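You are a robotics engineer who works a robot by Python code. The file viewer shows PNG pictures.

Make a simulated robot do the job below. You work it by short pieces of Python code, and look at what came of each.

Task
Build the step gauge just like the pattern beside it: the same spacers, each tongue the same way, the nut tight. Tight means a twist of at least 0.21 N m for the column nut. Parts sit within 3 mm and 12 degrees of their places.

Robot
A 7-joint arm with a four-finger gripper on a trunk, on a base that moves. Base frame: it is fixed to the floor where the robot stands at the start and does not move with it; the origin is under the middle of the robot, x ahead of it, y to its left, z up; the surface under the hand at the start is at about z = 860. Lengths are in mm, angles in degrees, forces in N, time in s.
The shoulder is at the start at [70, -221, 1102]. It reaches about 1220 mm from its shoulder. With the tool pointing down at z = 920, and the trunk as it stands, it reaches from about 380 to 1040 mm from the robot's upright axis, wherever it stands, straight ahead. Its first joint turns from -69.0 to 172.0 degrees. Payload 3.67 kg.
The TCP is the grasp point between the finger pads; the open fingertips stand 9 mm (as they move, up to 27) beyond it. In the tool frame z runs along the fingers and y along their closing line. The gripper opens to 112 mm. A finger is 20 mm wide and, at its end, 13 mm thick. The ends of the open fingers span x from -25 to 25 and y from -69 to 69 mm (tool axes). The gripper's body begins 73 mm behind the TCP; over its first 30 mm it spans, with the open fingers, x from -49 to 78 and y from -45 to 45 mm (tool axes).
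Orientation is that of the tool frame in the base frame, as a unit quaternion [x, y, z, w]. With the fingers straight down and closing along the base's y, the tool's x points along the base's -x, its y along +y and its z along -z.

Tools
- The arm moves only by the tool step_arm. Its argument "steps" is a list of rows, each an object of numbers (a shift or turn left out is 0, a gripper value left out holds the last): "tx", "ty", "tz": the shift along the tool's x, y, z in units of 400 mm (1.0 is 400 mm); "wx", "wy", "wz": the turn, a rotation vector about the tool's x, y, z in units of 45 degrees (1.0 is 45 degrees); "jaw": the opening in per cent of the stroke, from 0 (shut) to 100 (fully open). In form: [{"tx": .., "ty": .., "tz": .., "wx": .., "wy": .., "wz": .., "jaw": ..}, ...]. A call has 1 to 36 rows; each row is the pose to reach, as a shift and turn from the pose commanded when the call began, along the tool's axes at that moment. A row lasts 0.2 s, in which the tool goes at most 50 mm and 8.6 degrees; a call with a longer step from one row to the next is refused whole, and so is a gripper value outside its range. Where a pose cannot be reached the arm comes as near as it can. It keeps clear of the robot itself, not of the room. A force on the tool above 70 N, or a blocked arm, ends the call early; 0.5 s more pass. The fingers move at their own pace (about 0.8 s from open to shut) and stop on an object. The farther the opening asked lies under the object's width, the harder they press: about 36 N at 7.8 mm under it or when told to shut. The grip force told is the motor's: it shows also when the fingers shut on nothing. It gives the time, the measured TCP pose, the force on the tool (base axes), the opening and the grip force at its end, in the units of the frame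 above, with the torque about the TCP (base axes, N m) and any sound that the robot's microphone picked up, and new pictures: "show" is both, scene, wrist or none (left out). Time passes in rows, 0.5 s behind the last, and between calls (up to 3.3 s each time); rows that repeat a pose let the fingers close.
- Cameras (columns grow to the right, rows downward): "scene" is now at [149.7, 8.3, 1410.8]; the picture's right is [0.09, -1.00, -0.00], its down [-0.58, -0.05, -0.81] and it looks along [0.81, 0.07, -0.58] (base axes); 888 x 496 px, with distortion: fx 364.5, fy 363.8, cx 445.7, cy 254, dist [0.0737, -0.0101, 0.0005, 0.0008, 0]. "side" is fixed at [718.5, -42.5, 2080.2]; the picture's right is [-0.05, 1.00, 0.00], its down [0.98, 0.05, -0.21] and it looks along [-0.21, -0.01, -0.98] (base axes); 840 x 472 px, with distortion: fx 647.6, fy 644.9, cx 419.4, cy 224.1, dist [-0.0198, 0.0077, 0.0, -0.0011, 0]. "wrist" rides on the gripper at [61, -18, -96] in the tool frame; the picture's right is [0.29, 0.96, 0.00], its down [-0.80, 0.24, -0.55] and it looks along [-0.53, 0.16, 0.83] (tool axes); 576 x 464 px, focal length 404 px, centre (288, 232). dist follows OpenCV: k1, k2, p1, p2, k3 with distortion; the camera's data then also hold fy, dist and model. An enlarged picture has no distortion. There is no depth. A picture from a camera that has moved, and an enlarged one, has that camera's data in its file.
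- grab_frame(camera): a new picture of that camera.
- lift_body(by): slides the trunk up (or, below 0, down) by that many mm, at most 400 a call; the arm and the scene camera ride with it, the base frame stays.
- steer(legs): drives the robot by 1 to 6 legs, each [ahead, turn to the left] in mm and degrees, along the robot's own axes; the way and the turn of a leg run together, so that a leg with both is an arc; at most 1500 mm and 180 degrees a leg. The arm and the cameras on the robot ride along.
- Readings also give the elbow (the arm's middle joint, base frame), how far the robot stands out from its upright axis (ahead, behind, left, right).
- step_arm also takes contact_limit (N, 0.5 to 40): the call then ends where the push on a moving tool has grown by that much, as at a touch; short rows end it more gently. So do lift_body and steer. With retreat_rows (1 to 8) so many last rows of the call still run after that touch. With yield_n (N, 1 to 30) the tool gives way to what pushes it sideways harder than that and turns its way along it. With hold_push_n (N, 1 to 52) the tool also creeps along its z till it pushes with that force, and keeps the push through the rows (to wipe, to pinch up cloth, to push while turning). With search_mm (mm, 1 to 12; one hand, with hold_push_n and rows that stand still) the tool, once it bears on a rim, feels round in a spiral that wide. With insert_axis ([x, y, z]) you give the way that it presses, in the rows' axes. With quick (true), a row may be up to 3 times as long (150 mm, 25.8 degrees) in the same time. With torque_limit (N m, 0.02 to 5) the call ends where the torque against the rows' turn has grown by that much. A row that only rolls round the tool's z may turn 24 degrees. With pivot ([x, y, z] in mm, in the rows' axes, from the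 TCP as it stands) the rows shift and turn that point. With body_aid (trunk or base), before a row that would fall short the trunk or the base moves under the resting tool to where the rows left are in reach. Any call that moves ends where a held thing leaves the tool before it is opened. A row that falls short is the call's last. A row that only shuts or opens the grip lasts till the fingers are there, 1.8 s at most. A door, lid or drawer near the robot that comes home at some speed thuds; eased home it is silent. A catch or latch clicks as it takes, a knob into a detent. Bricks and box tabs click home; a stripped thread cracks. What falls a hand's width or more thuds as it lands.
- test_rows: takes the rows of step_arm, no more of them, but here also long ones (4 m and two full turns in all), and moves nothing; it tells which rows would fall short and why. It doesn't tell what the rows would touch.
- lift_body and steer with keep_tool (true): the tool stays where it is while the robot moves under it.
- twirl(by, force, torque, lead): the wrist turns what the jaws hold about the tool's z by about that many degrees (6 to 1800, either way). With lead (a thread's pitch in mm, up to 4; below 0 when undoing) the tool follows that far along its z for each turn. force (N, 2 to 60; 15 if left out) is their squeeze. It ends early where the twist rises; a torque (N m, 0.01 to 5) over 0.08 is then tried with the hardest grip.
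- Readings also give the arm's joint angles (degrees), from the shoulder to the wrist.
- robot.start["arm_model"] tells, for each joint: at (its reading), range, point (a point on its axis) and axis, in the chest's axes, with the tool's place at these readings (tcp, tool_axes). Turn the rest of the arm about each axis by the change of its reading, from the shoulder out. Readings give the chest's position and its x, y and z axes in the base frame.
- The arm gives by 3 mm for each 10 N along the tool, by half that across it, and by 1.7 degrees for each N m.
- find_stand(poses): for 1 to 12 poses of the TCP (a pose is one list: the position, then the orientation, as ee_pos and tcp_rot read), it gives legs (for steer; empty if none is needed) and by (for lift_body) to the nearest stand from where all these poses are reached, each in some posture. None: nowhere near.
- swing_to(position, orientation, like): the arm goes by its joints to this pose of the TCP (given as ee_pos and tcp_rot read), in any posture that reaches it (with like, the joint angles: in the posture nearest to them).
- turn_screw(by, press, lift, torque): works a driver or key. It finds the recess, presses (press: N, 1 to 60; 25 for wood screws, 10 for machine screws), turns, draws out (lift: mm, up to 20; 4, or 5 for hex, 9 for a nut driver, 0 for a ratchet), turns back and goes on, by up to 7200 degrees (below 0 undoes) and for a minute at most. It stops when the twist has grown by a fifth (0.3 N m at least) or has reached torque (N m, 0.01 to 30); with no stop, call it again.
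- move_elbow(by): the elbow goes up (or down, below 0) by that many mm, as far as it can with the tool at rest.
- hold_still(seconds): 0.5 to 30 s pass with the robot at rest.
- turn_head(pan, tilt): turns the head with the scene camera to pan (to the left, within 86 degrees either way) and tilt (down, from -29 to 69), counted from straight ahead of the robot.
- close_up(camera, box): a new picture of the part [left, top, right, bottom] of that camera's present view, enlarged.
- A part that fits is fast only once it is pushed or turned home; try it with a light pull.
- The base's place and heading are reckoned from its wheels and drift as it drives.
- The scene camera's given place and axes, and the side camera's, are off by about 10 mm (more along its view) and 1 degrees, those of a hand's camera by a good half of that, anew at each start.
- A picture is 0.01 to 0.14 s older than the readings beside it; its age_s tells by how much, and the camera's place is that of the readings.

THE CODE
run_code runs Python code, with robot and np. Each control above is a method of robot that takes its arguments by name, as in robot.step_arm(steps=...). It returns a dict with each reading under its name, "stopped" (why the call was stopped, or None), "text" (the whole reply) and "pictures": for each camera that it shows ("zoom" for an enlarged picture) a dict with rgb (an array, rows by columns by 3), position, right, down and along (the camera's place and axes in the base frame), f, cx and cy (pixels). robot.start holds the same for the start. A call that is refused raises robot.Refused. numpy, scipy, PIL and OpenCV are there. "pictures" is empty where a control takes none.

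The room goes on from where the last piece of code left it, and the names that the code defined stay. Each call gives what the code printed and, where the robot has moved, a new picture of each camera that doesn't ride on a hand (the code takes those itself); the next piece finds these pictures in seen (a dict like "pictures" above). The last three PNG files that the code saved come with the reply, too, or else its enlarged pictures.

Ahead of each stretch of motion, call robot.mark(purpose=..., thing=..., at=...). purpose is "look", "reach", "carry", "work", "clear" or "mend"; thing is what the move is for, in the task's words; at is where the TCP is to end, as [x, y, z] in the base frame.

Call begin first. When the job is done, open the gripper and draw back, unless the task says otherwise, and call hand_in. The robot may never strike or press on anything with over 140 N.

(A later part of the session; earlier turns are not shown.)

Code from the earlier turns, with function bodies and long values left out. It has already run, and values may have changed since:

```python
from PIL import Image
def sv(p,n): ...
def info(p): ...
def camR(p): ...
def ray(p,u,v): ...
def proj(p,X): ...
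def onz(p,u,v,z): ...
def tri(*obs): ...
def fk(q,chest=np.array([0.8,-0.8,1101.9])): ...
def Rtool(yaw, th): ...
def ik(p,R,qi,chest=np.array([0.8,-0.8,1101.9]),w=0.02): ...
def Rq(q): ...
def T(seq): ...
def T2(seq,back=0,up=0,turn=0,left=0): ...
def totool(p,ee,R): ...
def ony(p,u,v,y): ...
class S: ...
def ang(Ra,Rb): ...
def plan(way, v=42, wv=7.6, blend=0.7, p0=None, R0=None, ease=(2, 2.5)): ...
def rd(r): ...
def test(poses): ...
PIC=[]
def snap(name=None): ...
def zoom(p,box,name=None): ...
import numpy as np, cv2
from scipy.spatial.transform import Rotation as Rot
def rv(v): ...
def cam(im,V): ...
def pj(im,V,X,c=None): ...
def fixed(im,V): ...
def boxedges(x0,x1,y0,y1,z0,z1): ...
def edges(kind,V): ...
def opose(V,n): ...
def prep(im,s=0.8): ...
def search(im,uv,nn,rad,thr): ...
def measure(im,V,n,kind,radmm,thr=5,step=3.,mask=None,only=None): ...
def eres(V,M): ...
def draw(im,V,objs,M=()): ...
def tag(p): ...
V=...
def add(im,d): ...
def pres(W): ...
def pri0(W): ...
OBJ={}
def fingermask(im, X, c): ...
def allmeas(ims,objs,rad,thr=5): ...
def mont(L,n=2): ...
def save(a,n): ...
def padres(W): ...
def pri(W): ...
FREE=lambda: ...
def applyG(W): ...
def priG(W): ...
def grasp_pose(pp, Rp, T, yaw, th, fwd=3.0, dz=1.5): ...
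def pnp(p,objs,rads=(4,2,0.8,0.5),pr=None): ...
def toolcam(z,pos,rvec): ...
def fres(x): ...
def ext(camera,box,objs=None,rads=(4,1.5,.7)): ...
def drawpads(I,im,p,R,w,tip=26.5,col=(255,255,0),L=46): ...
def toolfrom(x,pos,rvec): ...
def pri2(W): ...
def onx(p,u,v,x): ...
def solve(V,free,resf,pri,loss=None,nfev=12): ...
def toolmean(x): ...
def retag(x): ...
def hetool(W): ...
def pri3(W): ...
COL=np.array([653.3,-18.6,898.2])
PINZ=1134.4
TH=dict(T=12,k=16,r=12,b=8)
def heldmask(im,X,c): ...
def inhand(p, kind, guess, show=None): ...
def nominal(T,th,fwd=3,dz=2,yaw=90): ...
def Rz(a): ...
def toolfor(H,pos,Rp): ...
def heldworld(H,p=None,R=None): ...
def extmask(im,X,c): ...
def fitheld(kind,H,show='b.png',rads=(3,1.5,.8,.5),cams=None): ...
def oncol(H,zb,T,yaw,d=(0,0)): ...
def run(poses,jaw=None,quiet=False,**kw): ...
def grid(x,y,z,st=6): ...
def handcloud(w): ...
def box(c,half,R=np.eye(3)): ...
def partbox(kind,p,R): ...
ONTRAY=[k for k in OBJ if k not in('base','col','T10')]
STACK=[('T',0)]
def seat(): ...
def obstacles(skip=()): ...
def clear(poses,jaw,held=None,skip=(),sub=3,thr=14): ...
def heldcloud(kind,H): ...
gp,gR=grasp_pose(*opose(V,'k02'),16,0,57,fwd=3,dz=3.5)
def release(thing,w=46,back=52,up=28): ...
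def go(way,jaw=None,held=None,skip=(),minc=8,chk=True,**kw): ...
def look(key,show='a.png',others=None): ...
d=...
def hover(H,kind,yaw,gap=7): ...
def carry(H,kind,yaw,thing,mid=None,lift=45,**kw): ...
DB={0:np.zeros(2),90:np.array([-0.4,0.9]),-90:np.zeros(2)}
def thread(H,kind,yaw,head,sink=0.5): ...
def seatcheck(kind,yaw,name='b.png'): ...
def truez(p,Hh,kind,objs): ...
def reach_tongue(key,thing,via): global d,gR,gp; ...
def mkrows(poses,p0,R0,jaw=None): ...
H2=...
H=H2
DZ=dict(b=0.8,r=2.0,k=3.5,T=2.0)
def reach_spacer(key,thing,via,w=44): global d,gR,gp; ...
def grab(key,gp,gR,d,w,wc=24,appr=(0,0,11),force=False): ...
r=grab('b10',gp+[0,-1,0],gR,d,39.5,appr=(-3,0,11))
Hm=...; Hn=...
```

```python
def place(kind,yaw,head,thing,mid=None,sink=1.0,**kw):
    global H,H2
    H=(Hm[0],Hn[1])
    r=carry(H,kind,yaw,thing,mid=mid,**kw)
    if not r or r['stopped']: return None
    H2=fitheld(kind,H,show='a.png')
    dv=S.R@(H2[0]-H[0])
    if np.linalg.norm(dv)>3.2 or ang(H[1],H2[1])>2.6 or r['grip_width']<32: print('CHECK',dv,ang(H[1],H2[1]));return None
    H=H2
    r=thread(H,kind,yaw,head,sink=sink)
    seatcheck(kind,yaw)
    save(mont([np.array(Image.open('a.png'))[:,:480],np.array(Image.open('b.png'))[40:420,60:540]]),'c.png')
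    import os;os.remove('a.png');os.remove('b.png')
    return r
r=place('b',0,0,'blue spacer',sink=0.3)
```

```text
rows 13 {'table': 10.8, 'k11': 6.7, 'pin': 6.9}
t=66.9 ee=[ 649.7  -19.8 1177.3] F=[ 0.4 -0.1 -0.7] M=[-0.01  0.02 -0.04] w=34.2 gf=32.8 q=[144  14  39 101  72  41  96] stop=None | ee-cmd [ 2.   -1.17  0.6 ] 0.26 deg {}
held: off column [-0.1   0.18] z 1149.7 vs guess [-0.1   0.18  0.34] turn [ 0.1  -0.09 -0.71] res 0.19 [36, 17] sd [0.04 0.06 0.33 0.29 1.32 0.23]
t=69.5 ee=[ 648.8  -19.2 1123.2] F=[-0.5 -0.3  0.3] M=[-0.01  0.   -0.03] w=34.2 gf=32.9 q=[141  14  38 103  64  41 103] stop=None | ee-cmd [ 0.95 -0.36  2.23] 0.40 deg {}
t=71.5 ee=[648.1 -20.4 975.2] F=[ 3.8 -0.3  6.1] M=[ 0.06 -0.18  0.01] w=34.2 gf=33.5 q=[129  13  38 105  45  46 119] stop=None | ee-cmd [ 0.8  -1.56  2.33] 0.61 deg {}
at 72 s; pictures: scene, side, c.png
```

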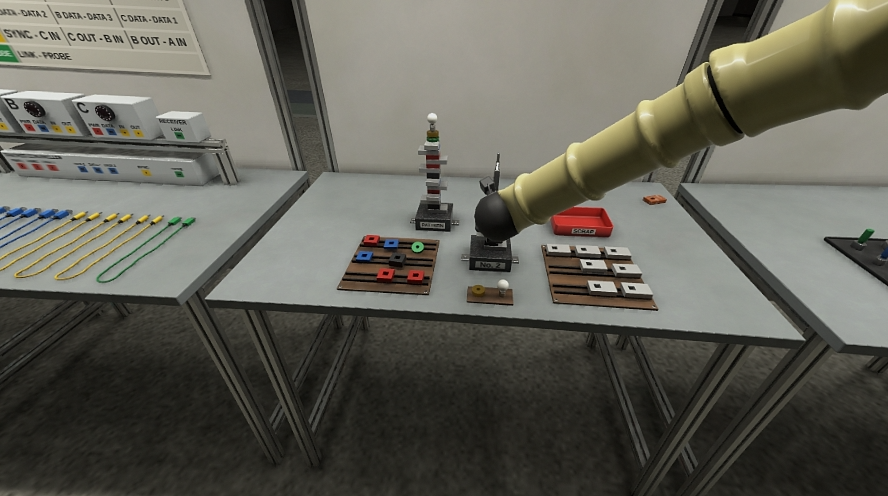

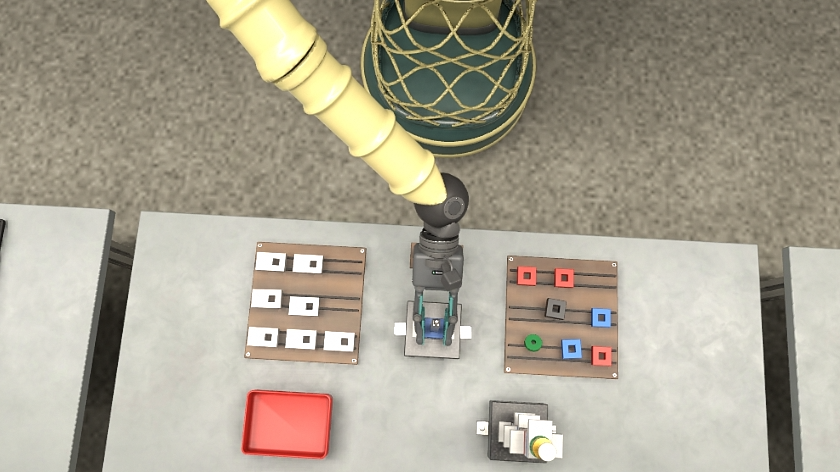

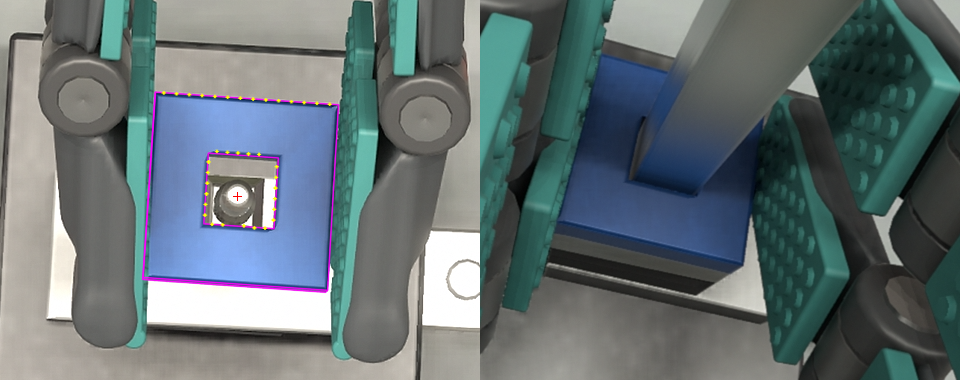

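```python
DB[0]=np.array([-0.3,0]);STACK.append(('b',0))
release('blue spacer')
def pick_tongue(key,thing,via):
    global Hn,Hm
    r=reach_tongue(key,thing,via)
    if not r or r['stopped'] or np.linalg.norm(d)>4.5: return None
    r=grab(key,gp,gR,d,46,appr=(0,-3,11))
    if not r: return None
    Hn=nominal(12,57,3,2,90)
    p=snap();zoom(p,[170,160,420,390]);Hm=inhand(p,'T',Hn,'a.png');return r
r=pick_tongue('T20','tongue 3',[([595,-115,1000],Rtool(40,57))])
```

```text
t=74.2 ee=[ 596.   -19.7 1000.5] F=[-0.5  1.2 -0.1] M=[0.02 0.   0.  ] w=46.4 gf=0.0 q=[133  15  39 112  47  49 120] stop=None | ee-cmd [ 0.69 -0.28 -0.37] 0.30 deg {}
rows 14 {}
t=77.7 ee=[ 683.8 -198.4  939.5] F=[ 0.2  0.9 -0.3] M=[-0.02 -0.04  0.01] w=46.4 gf=0.1 q=[111  34  42  68   7 -62  78] stop=None | ee-cmd [-0.12 -1.66  0.97] 0.15 deg {}
look: true-cmd [-0.29 -0.82  0.01] ee-cmd [-0.12 -1.66  0.97] rot [ 0.03  0.02 -0.09] res 0.59 [('T20', 59), ('T21', 32)]
near: {}
t=79.2 ee=[ 685.2 -185.2  909.3] F=[0.7 0.4 0.7] M=[0.   0.01 0.02] w=34.1 gf=34.8 q=[109  33  42  67   7 -61  77] stop=None | ee-cmd [ 0.99 -1.28  0.78] 0.08 deg {}
in hand: shift [-1.23 -0.06 -0.44] turn [-1.2  -2.36  0.35] res 0.19 n 77
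at 79 s; pictures: scene, side, a.png
```

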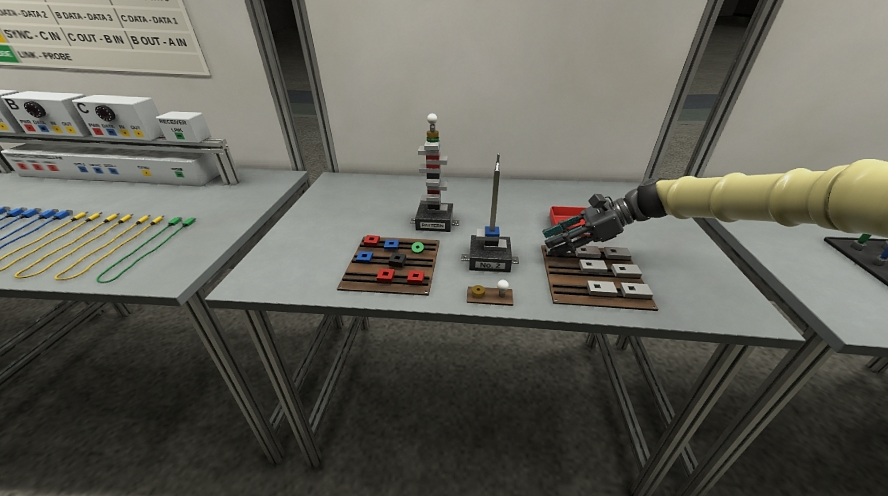

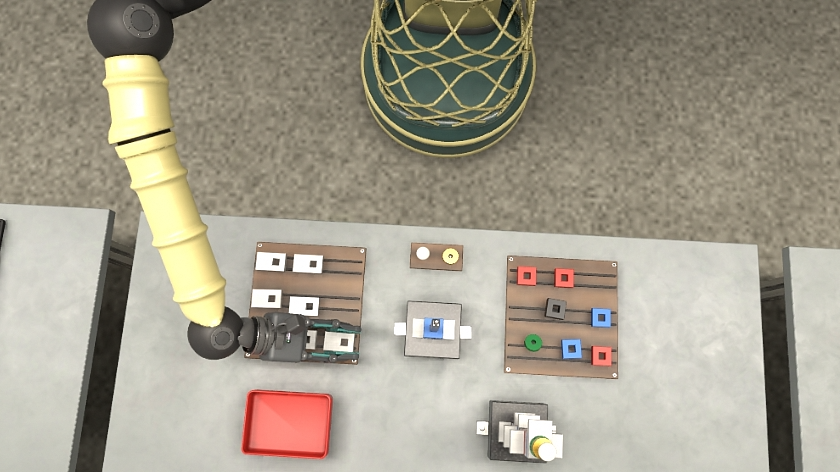

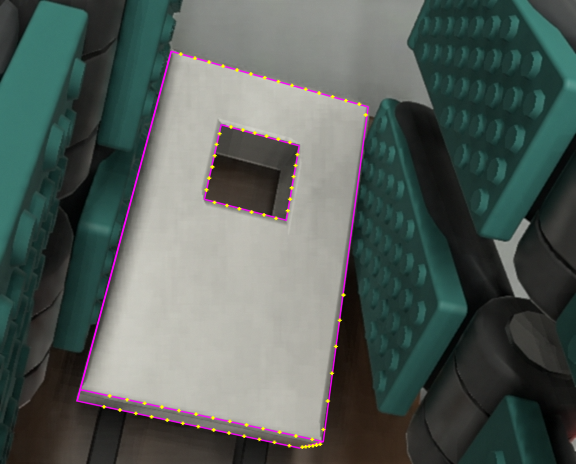

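```python
r=place('T',-90,0,'tongue 3',sink=0.8)
```

```text
rows 17 {'table': 8.9, 'pin': 6.9}
t=84.1 ee=[ 648.7  -19.1 1180.3] F=[ 0.1 -0.4 -1.5] M=[-0.01  0.    0.01] w=34.1 gf=35.1 q=[150   6  30 100  77  31 100] stop=None | ee-cmd [-0.03 -0.44  0.71] 0.41 deg {}
held: off column [-0.63  1.14] z 1155.7 vs guess [-0.63  1.14  2.34] turn [-0.27 -4.63 -0.6 ] res 0.24 [44, 36] sd [0.04 0.06 0.26 0.38 0.4  0.14]
CHECK [-0.63  1.14  2.34] 4.673954664700047
at 84 s; pictures: scene, side, a.png
```

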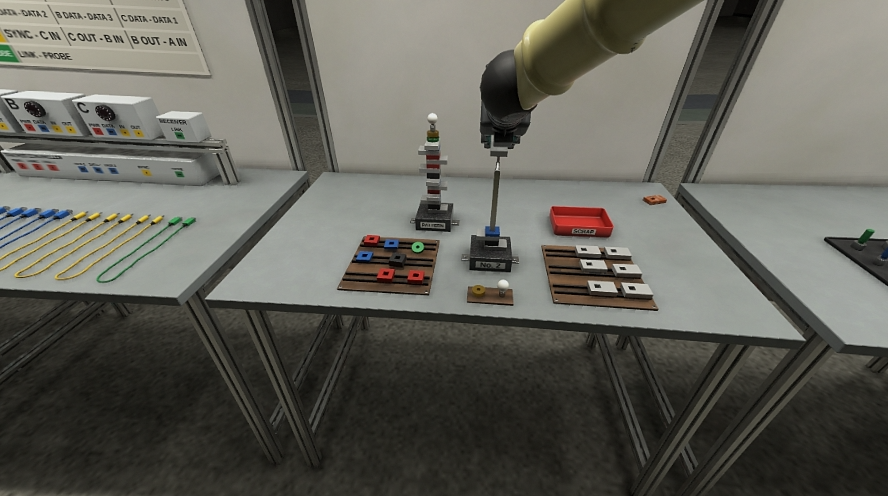

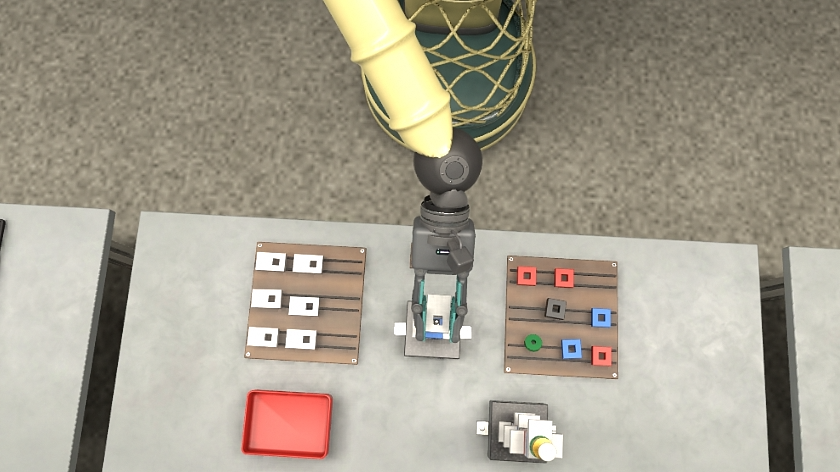

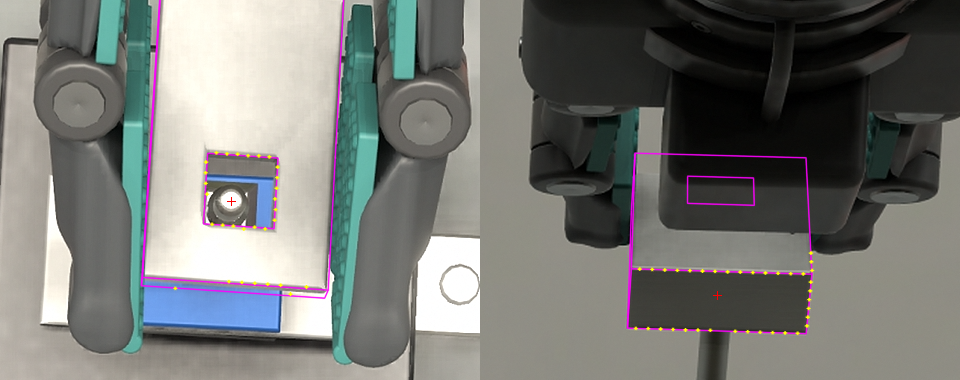

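```python
p0=PIC[-1];p=snap();zoom(p,[170,160,420,390]);Hm2=inhand(p,'T',Hm)
save(mont([p0['zooms'][0]['rgb'],p['zooms'][0]['rgb']]),'a.png')
```

```text
in hand: shift [-0.04  0.02  0.33] turn [-0.18 -0.14 -0.17] res 0.19 n 77
at 84 s; pictures: a.png
```

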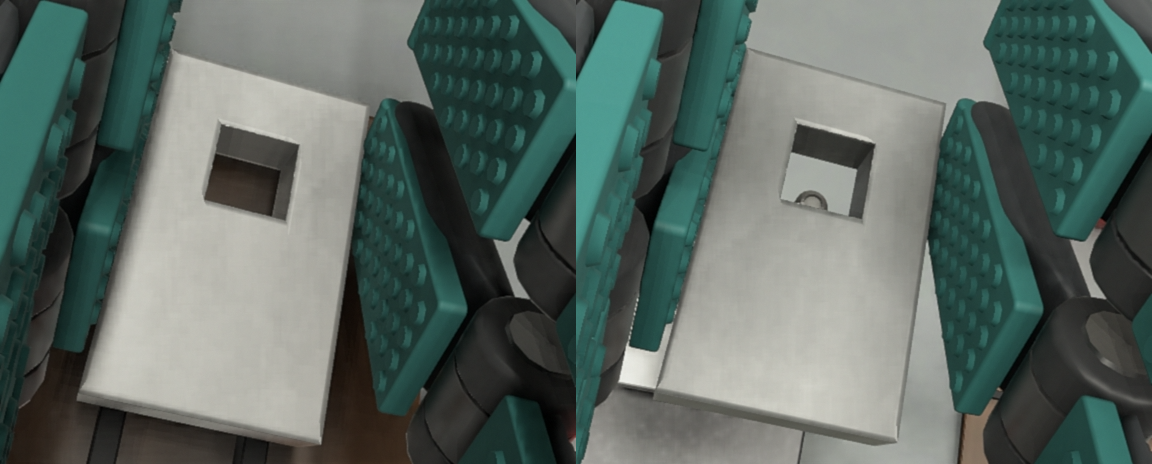

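```python
def fitheld(kind,H,show='b.png',rads=(3,1.5,.8,.5),cams=None):
    g=heldworld(H);V['held']=g.copy()
    if cams is None:
        cams=[]
        for cn,key,hw in(('side','side',38),('scene','scene2',30)):
            f=dict(seen[cn]);f['corr']=[key];u=proj(fixed(f,V),g[:3])[0]
            cams.append(ext(cn,[u[0]-hw*1.2,u[1]-hw*.8,u[0]+hw*1.2,u[1]+hw*.8]))
    Rg=rv(g[3:])
    def pr(W): return np.r_[(W['held'][:3]-g[:3])/[2,2,0.6],np.degrees(Rot.from_matrix(rv(W['held'][3:])@Rg.T).as_rotvec())/[.1,.1,1.0]]
    for rad in rads:
        Mp=[m for m in[measure(z,V,'held',kind,rad,2.5,step=2,mask=extmask) for z in cams] if m]
        sd=solve(V,['held'],lambda W:eres(W,Mp),pr,loss=1.0,nfev=5)
    a,R=opose(V,'held');e=eres(V,Mp)
    print('held: off column',a[:2]-COL[:2],'z %.1f'%a[2],'vs guess',a-g[:3],'turn',np.degrees(Rot.from_matrix(R@Rg.T).as_rotvec()),'res %.2f'%np.median(np.abs(e)),[len(m['I']) for m in Mp])
    if show:
        L=[]
        for z in cams:
            I=draw(z,V,{'held':kind},Mp);u=pj(z,V,[COL[0],COL[1],PINZ])[0];cv2.drawMarker(I,(int(round(u[0])),int(round(u[1]))),(255,0,0),0,9,1)
            c=pj(z,V,a)[0].astype(int);x0=int(np.clip(c[0]-240,0,I.shape[1]-480));y0=int(np.clip(c[1]-190,0,I.shape[0]-380));L.append(I[y0:y0+380,x0:x0+480])
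        save(mont(L),show)
    return S.R.T@(a-S.p),S.R.T@R
H2=fitheld('T',H,'a.png')
if np.linalg.norm(H2[0]-H[0])<3:
    H=H2;r=thread(H,'T',-90,0,sink=0.8);seatcheck('T',-90)
```

```text
held: off column [-0.45  1.13] z 1153.0 vs guess [-0.45  1.13 -0.42] turn [-0.   -0.04 -0.6 ] res 0.78 [37, 36]
t=86.8 ee=[ 650.1  -19.8 1126.5] F=[-2.7  0.2 -0.8] M=[-0.03  0.02 -0.01] w=34.1 gf=35.1 q=[146   6  30 102  67  32 110] stop=None | ee-cmd [0.89 0.03 1.89] 0.44 deg {}
t=88.9 ee=[650.2 -20.6 985.2] F=[-1.2  0.9  0.1] M=[0.07 0.02 0.04] w=34.1 gf=35.2 q=[134   8  31 105  47  40 125] stop=None | ee-cmd [ 1.21 -0.77  1.19] 0.44 deg {}
at 89 s; pictures: scene, side, a.png, b.png
```

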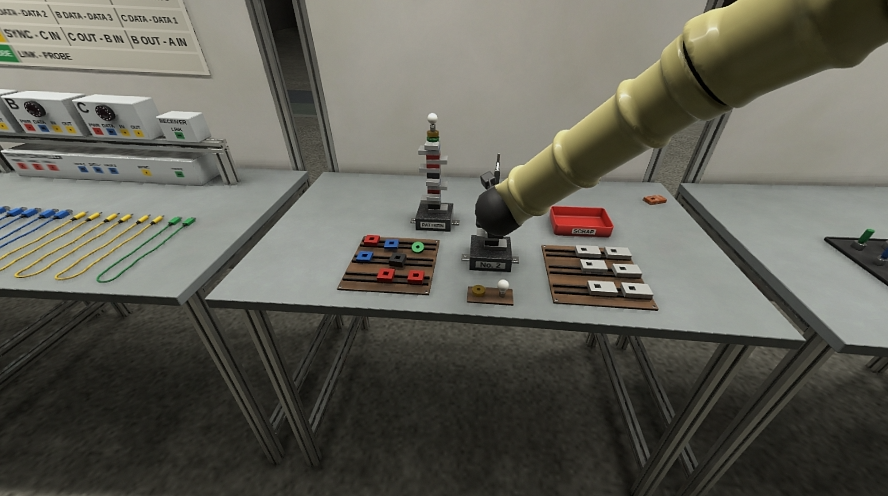

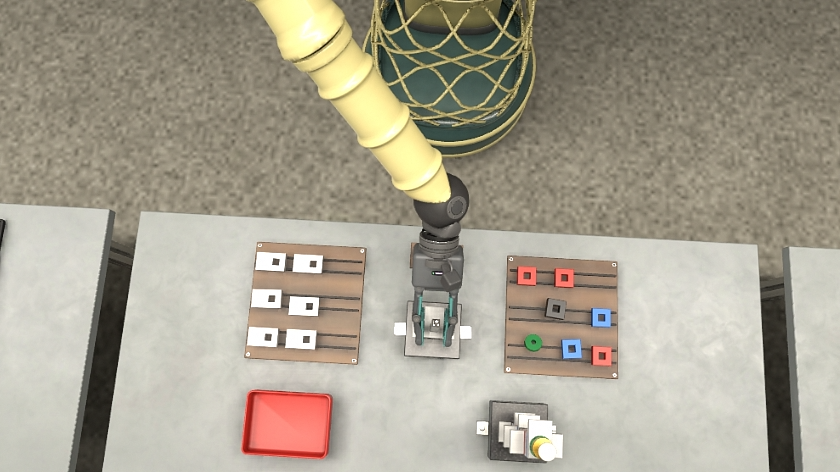

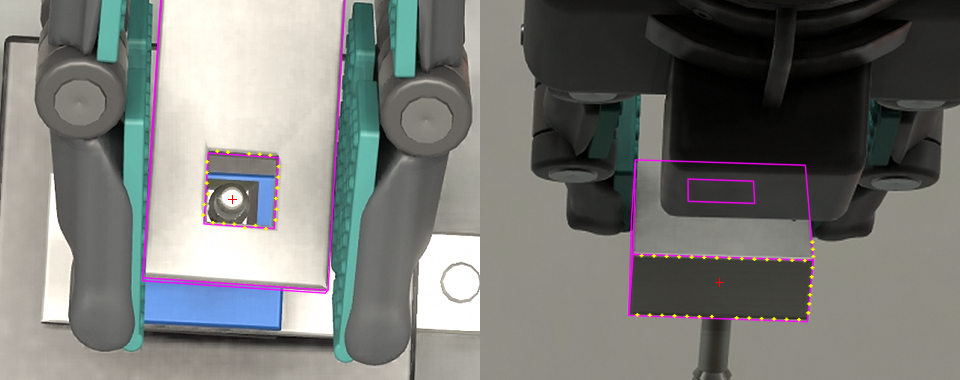

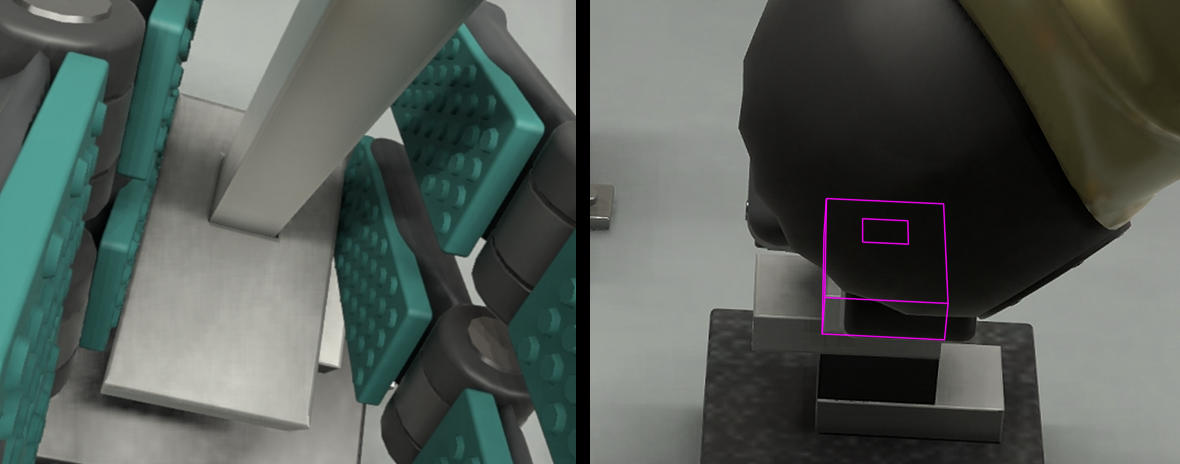

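```python
STACK.append(('T',-90))
release('tongue 3')
def pick_spacer(key,thing,via,w=44,dy=0):
    global Hn,Hm
    k=OBJ[key];r=reach_spacer(key,thing,via,46)
    if not r or r['stopped'] or np.linalg.norm(d)>4.5: return None
    r=grab(key,gp+[0,dy,0],gR,d,w,appr=(-3,0,11))
    if not r: return None
    Hn=nominal(TH[k],57,3,DZ[k],0)
    p=snap();zoom(p,[170,155,420,385]);Hm=inhand(p,k,Hn,'a.png');return r
def okgrip(r): return r and not r['stopped'] and 33<r['grip_width']<35.3 and np.linalg.norm(Hm[0]-Hn[0])<2.5 and ang(Hm[1],Hn[1])<3.6
r=pick_spacer('r00','red spacer',[([560,70,990],Rtool(0,57))],46)
if okgrip(r): r=place('r',0,0,'red spacer',sink=0.8)
```

```text
t=90.6 ee=[ 596.6  -20.4 1011.4] F=[-0.9  0.   0.2] M=[-0.01  0.02  0.01] w=45.5 gf=0.1 q=[139   9  32 112  48  43 127] stop=None | ee-cmd [-0.39 -0.02 -0.61] 0.47 deg {}
rows 7 {}
t=92.4 ee=[526.9 152.2 936.5] F=[ 0.2 -0.7 -0.4] M=[ 0.01 -0.01 -0.04] w=45.5 gf=0.0 q=[132  -7  41 110  54  54 135] stop=None | ee-cmd [ 1.44  0.54 -2.01] 0.38 deg {}
look: true-cmd [-0.04  1.8  -1.94] ee-cmd [ 1.44  0.54 -2.01] rot [ 0.01 -0.16 -0.09] res 0.54 [('r00', 64), ('b12', 19), ('b21', 5), ('k11', 8)]
near: {}
t=94.0 ee=[538.5 150.7 910.1] F=[ 0.2 -0.1 -0.4] M=[ 0.04  0.04 -0.01] w=33.9 gf=32.7 q=[129  -7  40 108  51  55 136] stop=None | ee-cmd [ 1.    0.85 -0.35] 0.23 deg {}
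in hand: shift [-0.87 -0.07 -0.09] turn [ 0.17 -1.78  0.38] res 0.52 n 73
rows 14 {'table': 10.7, 'pin': 6.9}
t=97.2 ee=[ 648.3  -18.6 1180.4] F=[-0.5  0.   0.2] M=[-0.03  0.01 -0.01] w=33.9 gf=32.8 q=[146  11  36 100  75  37  97] stop=None | ee-cmd [0.06 0.07 0.92] 0.43 deg {}
held: off column [-1.19  1.44] z 1154.2 vs guess [-1.19  1.44  0.8 ] turn [ 0.01  0.   -0.63] res 0.14 [36, 18]
t=99.8 ee=[ 651.   -20.2 1123.8] F=[-0.8  0.9  0.1] M=[-0.01  0.06  0.  ] w=33.9 gf=32.8 q=[143  11  35 103  66  38 105] stop=None | ee-cmd [ 1.55 -0.05  0.52] 0.24 deg {}
t=101.6 ee=[650.5 -19.8 997.7] F=[-0.1  4.6  7. ] M=[ 0.09 -0.02 -0.01] w=33.9 gf=32.8 q=[132  12  35 105  48  43 120] stop=None | ee-cmd [1.26 0.35 3.02] 0.23 deg {}
at 102 s; pictures: scene, side, c.png
```

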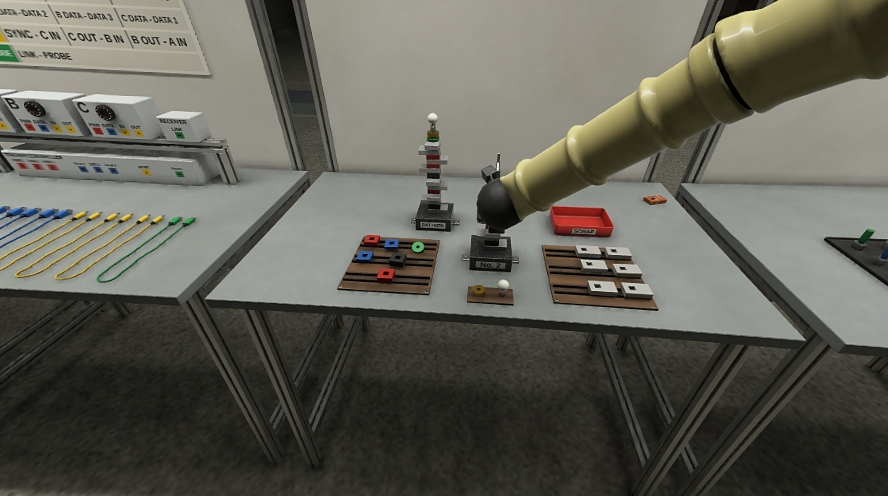

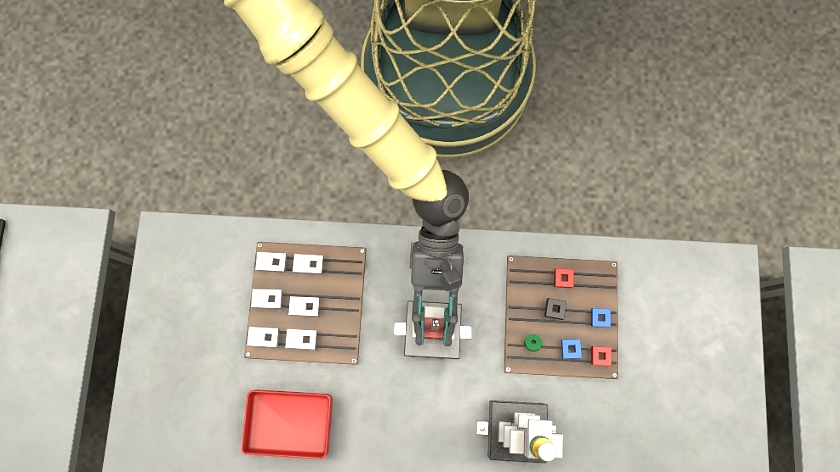

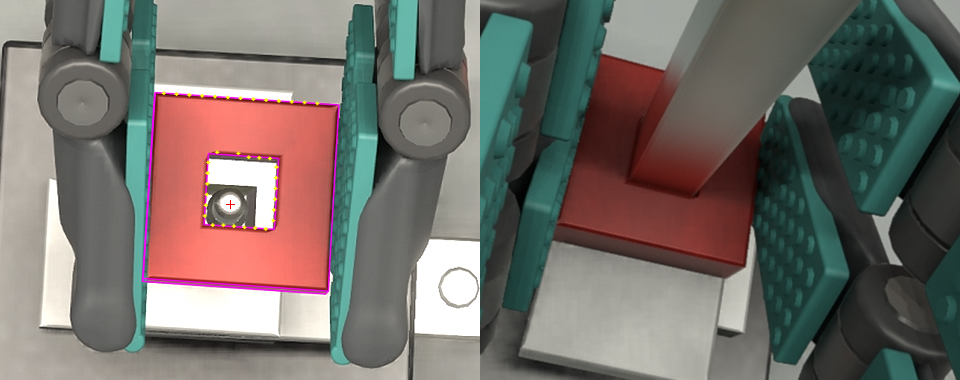

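```python
STACK.append(('r',0))
release('red spacer')
r=pick_tongue('T11','tongue 4',[([590,-140,1005],Rtool(45,57))])
if okgrip(r): r=place('T',0,90,'tongue 4',sink=0.4)
```

```text
t=104.2 ee=[ 597.2  -22.  1025. ] F=[ 0.1  0.2 -0.2] M=[0.03 0.03 0.05] w=46.0 gf=0.1 q=[137  14  37 112  49  46 121] stop=None | ee-cmd [-0.05 -1.28  2.32] 0.43 deg {}
rows 14 {}
t=107.4 ee=[ 624.2 -269.7  939.4] F=[0.6 0.2 0.6] M=[-0.01 -0.01 -0.01] w=45.5 gf=0.2 q=[117  42  38  76   4 -62  76] stop=None | ee-cmd [ 1.14 -2.87  0.87] 0.35 deg {}
look: true-cmd [ 1.55 -2.31  0.35] ee-cmd [ 1.14 -2.87  0.87] rot [-0.12 -0.12  0.02] res 0.58 [('T11', 64), ('T12', 31), ('T22', 14)]
near: {'T21': 5.5}
t=109.4 ee=[ 623.3 -255.   909.8] F=[-0.1 -0.9  1.4] M=[ 0.05  0.07 -0.01] w=34.2 gf=35.1 q=[114  42  39  77   3 -60  74] stop=None | ee-cmd [ 1.8  -2.48  1.63] 0.14 deg {}
in hand: shift [-0.29 -0.01 -2.41] turn [-0.57 -0.82 -1.16] res 0.34 n 62
rows 14 {'table': 10.1, 'T21': 13.0, 'pin': 6.9}
t=112.4 ee=[ 653.9  -22.  1177.9] F=[ 0.5  0.5 -1.4] M=[ 0.   -0.01 -0.03] w=34.2 gf=35.4 q=[128  24  44  72  10 -59  96] stop=None | ee-cmd [0.59 0.03 0.17] 0.26 deg {}
held: off column [ 0.07 -0.59] z 1153.7 vs guess [ 0.07 -0.59  0.32] turn [ 0.02 -0.   -0.2 ] res 0.27 [52, 21]
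t=115.2 ee=[ 654.5  -22.7 1123.2] F=[ 2.5 -2.  -0.3] M=[-0.02 -0.08  0.01] w=34.2 gf=34.9 q=[125  25  44  75  10 -56  93] stop=None | ee-cmd [ 1.24 -1.26  1.19] 0.68 deg {}
t=117.0 ee=[ 654.5  -22.  1007.8] F=[ 1.  -1.4 -0.7] M=[-0.03 -0.01  0.  ] w=34.2 gf=34.9 q=[118  26  44  77   9 -50  86] stop=None | ee-cmd [ 1.49 -1.11  1.99] 0.28 deg {}
at 117 s; pictures: scene, side, c.png
```

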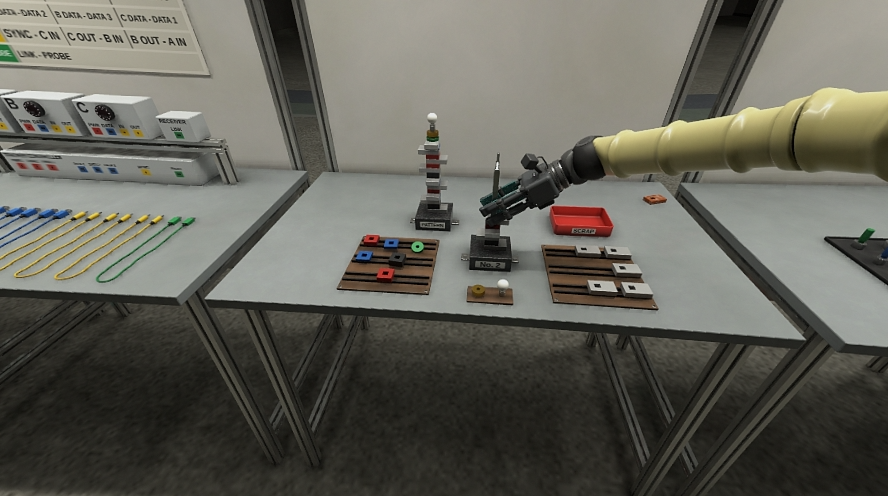

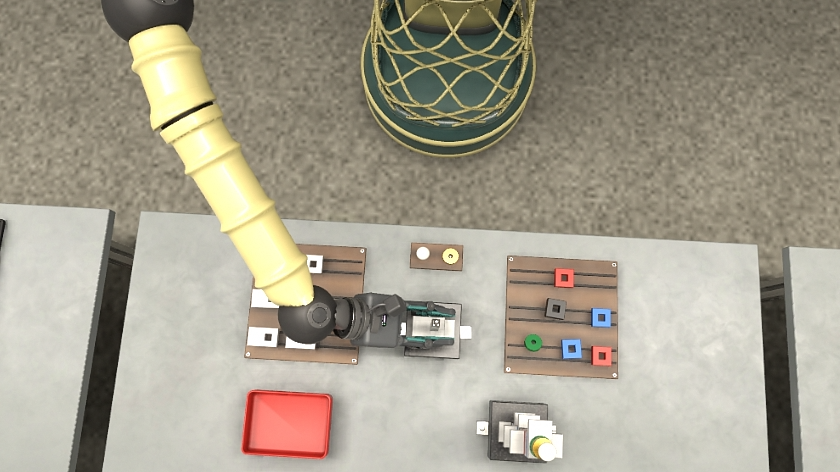

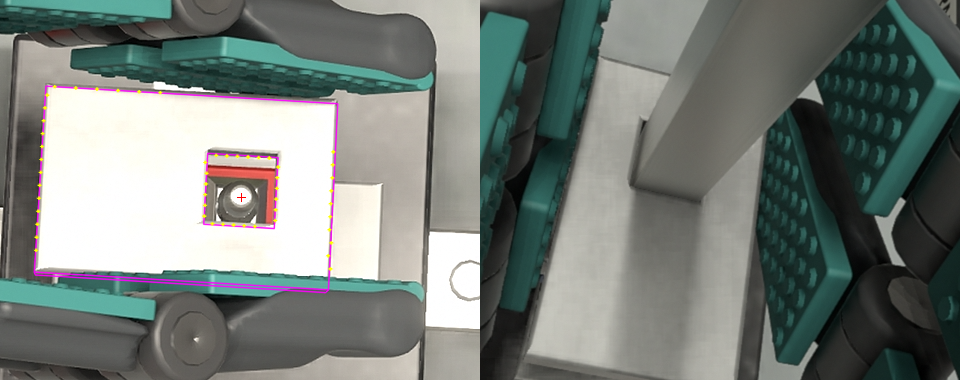

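```python
STACK.append(('T',0))
release('tongue 4')
r=pick_spacer('b12','blue spacer',[([575,-65,1045],Rtool(62,57)),([555,150,1000],Rtool(10,57))],46)
if okgrip(r): r=place('b',0,0,'blue spacer',sink=0.0)
```

```text
t=118.7 ee=[ 653.3  -72.8 1035.4] F=[ 0.2  0.3 -0.3] M=[-0.01  0.02 -0.01] w=45.7 gf=0.0 q=[120  29  42  77   9 -54  86] stop=None | ee-cmd [0.11 0.09 1.59] 0.36 deg {}
rows 17 {'col': 14.0}
t=122.6 ee=[597.4 291.1 939. ] F=[1.1 0.  0.3] M=[ 0.03  0.02 -0.02] w=45.7 gf=0.0 q=[121 -14  49  87  62  57 118] stop=None | ee-cmd [ 1.95 -0.85  1.69] 0.26 deg {}
look: true-cmd [ 0.77  0.53 -0.71] ee-cmd [ 1.95 -0.85  1.69] rot [-0.03 -0.1   0.02] res 0.70 [('b12', 62), ('b21', 25), ('r22', 12), ('b21', 39), ('r22', 64)]
near: {}
t=124.3 ee=[607.9 289.8 908.3] F=[-0.3 -0.7 -0.6] M=[ 0.    0.   -0.03] w=34.0 gf=33.1 q=[116 -12  50  85  58  59 117] stop=None | ee-cmd [ 1.22 -1.62  0.28] 0.28 deg {}
in hand: shift [0.22 0.01 0.92] turn [-0.27 -1.36  0.14] res 0.46 n 73
rows 15 {'table': 10.0, 'pin': 6.9}
t=127.7 ee=[ 647.8  -18.3 1178.5] F=[ 0.2 -0.1 -0.9] M=[-0.02 -0.02 -0.01] w=34.0 gf=33.5 q=[137  21  50 101  68  50  91] stop=None | ee-cmd [1.   0.29 0.58] 0.28 deg {}
held: off column [-0.75  0.95] z 1149.2 vs guess [-0.75  0.95 -0.24] turn [ 0.01 -0.   -0.41] res 0.14 [32, 18]
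t=130.3 ee=[ 649.   -20.3 1124.2] F=[-0.9  0.6  1. ] M=[ 0.03  0.01 -0.01] w=34.0 gf=33.6 q=[134  21  49 103  62  50  97] stop=None | ee-cmd [ 1.44 -0.72  1.44] 0.14 deg {}
t=132.0 ee=[ 648.6  -19.8 1019.1] F=[-0.5  2.7  1.2] M=[ 0.05 -0.02 -0.01] w=34.0 gf=32.9 q=[126  20  47 105  50  52 107] stop=None | ee-cmd [ 1.2  -0.22  0.14] 0.24 deg {}
at 132 s; pictures: scene, side, c.png
```

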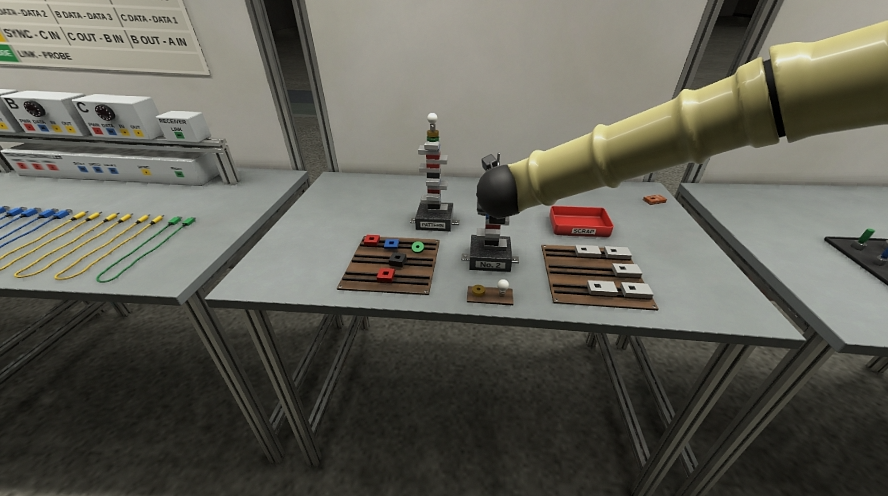

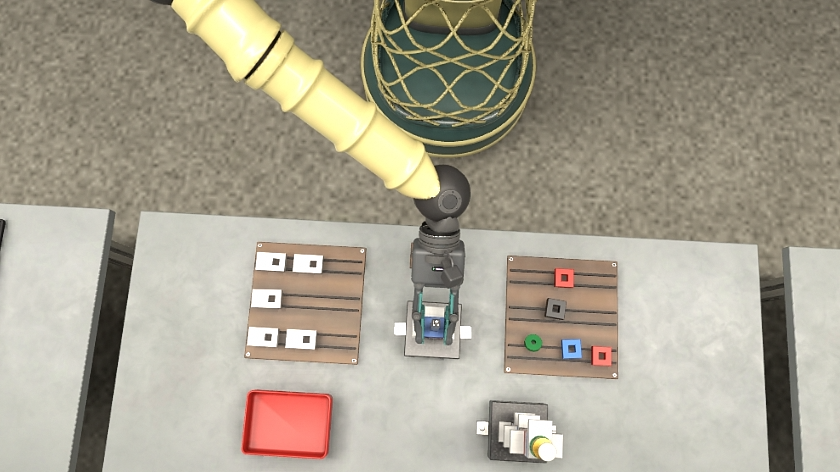

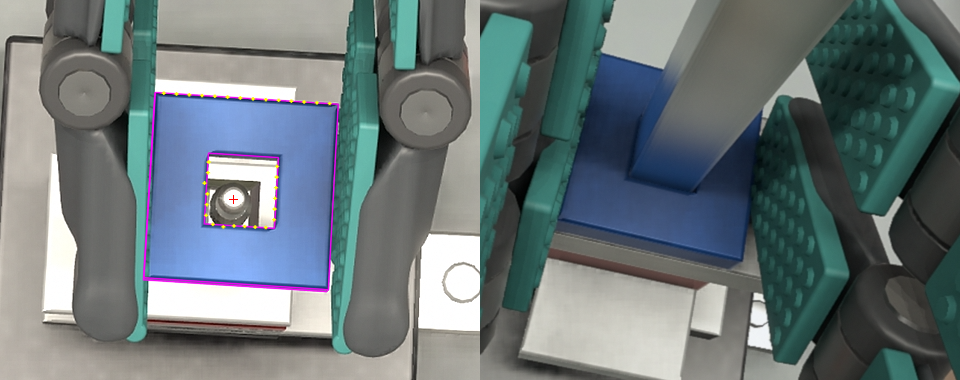

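```python
STACK.append(('b',0))
release('blue spacer')
r=pick_tongue('T21','tongue 5',[([615,-150,1020],Rtool(42,57))])
if okgrip(r): r=place('T',-90,0,'tongue 5',sink=0.5)
```

```text
t=133.6 ee=[ 595.5  -22.6 1047.9] F=[0.3 0.  0.3] M=[-0.01 -0.06  0.  ] w=46.1 gf=0.1 q=[131  22  48 112  51  55 109] stop=None | ee-cmd [ 0.1  -2.65  0.94] 0.39 deg {}
rows 14 {}
t=136.9 ee=[ 684.8 -268.8  939.9] F=[-0.6  0.7  0.7] M=[-0.04 -0.03  0.01] w=46.1 gf=0.0 q=[116  30  23  63  23 -71  67] stop=None | ee-cmd [ 0.89 -1.83  1.37] 0.29 deg {}
look: true-cmd [ 0.45 -0.92 -0.49] ee-cmd [ 0.89 -1.83  1.37] rot [-0.02  0.1   0.12] res 0.58 [('T21', 60), ('T22', 32)]
near: {}
t=138.5 ee=[ 682.7 -254.9  910.1] F=[-0.3 -0.1  0.1] M=[0.05 0.03 0.01] w=34.0 gf=35.1 q=[114  29  23  64  24 -68  65] stop=None | ee-cmd [-0.77 -0.85  1.08] 0.27 deg {}
in hand: shift [ 0.14 -0.08 -0.26] turn [-0.19 -0.96 -0.75] res 0.31 n 76
rows 17 {'table': 10.5, 'pin': 6.9}
t=142.3 ee=[ 647.8  -19.8 1177.8] F=[ 0.4 -1.  -1.4] M=[0.02 0.   0.01] w=34.0 gf=35.1 q=[155  -7  17 101  81  16 108] stop=None | ee-cmd [-0.04 -1.12 -0.74] 0.32 deg {}
held: off column [0.39 0.07] z 1153.0 vs guess [ 0.39  0.07 -0.36] turn [ 0.   -0.04  0.48] res 0.57 [38, 36]
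t=145.0 ee=[ 649.3  -19.4 1125.6] F=[ 1.7 -2.2  0.2] M=[-0.09 -0.05  0.03] w=34.0 gf=35.4 q=[151  -4  20 103  66  22 121] stop=None | ee-cmd [ 1.84 -0.7   2.1 ] 0.28 deg {}
t=146.9 ee=[ 647.8  -20.  1028.3] F=[ 0.9 -1.8  0. ] M=[-0.06 -0.06  0.  ] w=34.0 gf=34.7 q=[142   0  24 105  51  31 131] stop=None | ee-cmd [ 0.49 -1.3   1.1 ] 0.33 deg {}
at 147 s; pictures: scene, side, c.png
```

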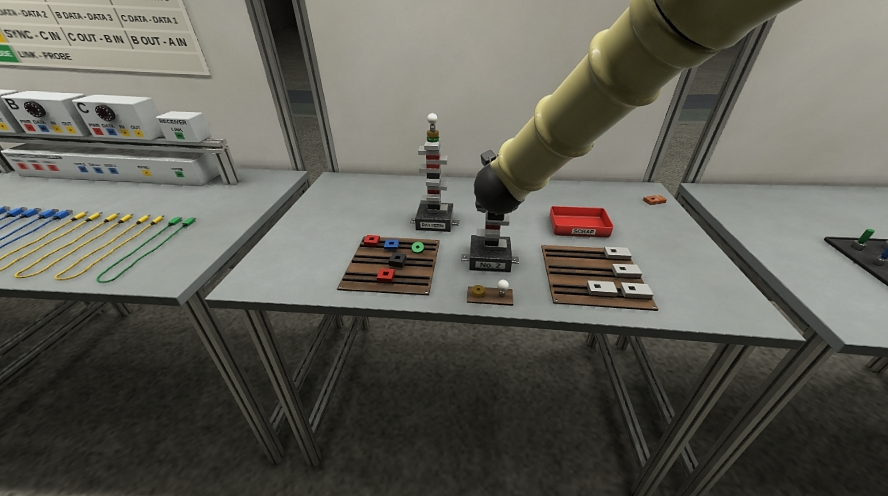

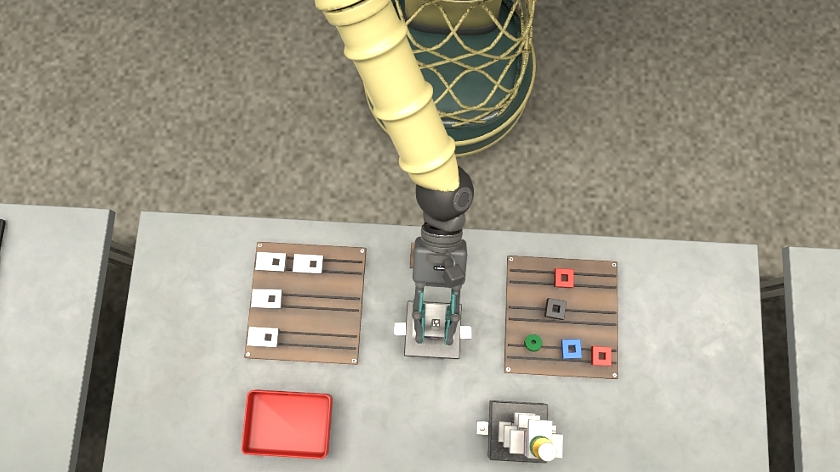

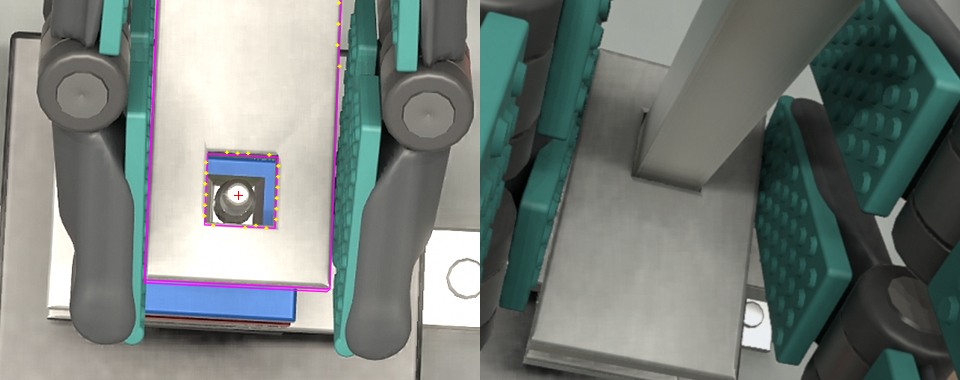

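```python
STACK.append(('T',-90))
release('tongue 5')
r=pick_spacer('k11','black spacer',[([580,90,1020],Rtool(-3,57))],44)
if okgrip(r) and ang(Hm[1],Hn[1])<2.6: r=place('k',0,0,'black spacer',sink=0.5)
```

```text
t=148.6 ee=[ 595.3  -20.5 1055.4] F=[-0.6  0.3 -0.6] M=[-0.03  0.    0.  ] w=45.3 gf=0.1 q=[147   1  25 112  52  33 133] stop=None | ee-cmd [-0.01 -2.24  0.2 ] 0.38 deg {}
rows 8 {}
t=150.6 ee=[585.7 204.5 941. ] F=[0.7 0.6 1. ] M=[ 0.02 -0.03  0.03] w=45.3 gf=0.1 q=[128 -13  42  95  66  56 127] stop=None | ee-cmd [ 1.37 -2.37  0.94] 0.21 deg {}
look: true-cmd [-0.55 -0.7   0.03] ee-cmd [ 1.37 -2.37  0.94] rot [ 0.02  0.07 -0.13] res 0.91 [('k11', 71), ('r01', 45), ('r22', 73)]
near: {}
t=152.2 ee=[597.6 205.4 910. ] F=[ 0.2 -0.2  0.6] M=[-0.03  0.02  0.01] w=33.9 gf=31.7 q=[123 -11  43  93  62  59 126] stop=None | ee-cmd [ 0.72 -2.17 -0.03] 0.21 deg {}
in hand: shift [ 0.5   0.   -0.54] turn [ 0.6  -1.49  0.34] res 0.38 n 70
rows 14 {'table': 10.2, 'pin': 6.9}
t=155.4 ee=[ 648.1  -21.2 1180.5] F=[-0.3  0.6 -0.3] M=[-0.03  0.   -0.01] w=33.9 gf=31.1 q=[142  17  43 100  72  44  94] stop=None | ee-cmd [ 0.22 -2.6   0.91] 0.14 deg {}
held: off column [-0.32 -1.25] z 1157.3 vs guess [-0.32 -1.25 -0.08] turn [ 0.03  0.   -0.11] res 0.26 [50, 18]
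t=158.2 ee=[ 648.4  -19.  1123.9] F=[ 1.1 -3.8  0.2] M=[-0.16 -0.05 -0.03] w=33.9 gf=31.4 q=[138  16  42 102  64  45 100] stop=None | ee-cmd [ 0.21 -1.66 -0.36] 0.31 deg {}
t=159.7 ee=[ 647.6  -17.6 1040.7] F=[ 2.3 -4.2  3.5] M=[-0.11 -0.1   0.01] w=33.9 gf=31.2 q=[132  16  41 104  54  47 110] stop=None | ee-cmd [-0.46 -0.26  0.74] 0.55 deg {}
at 160 s; pictures: scene, side, c.png
```

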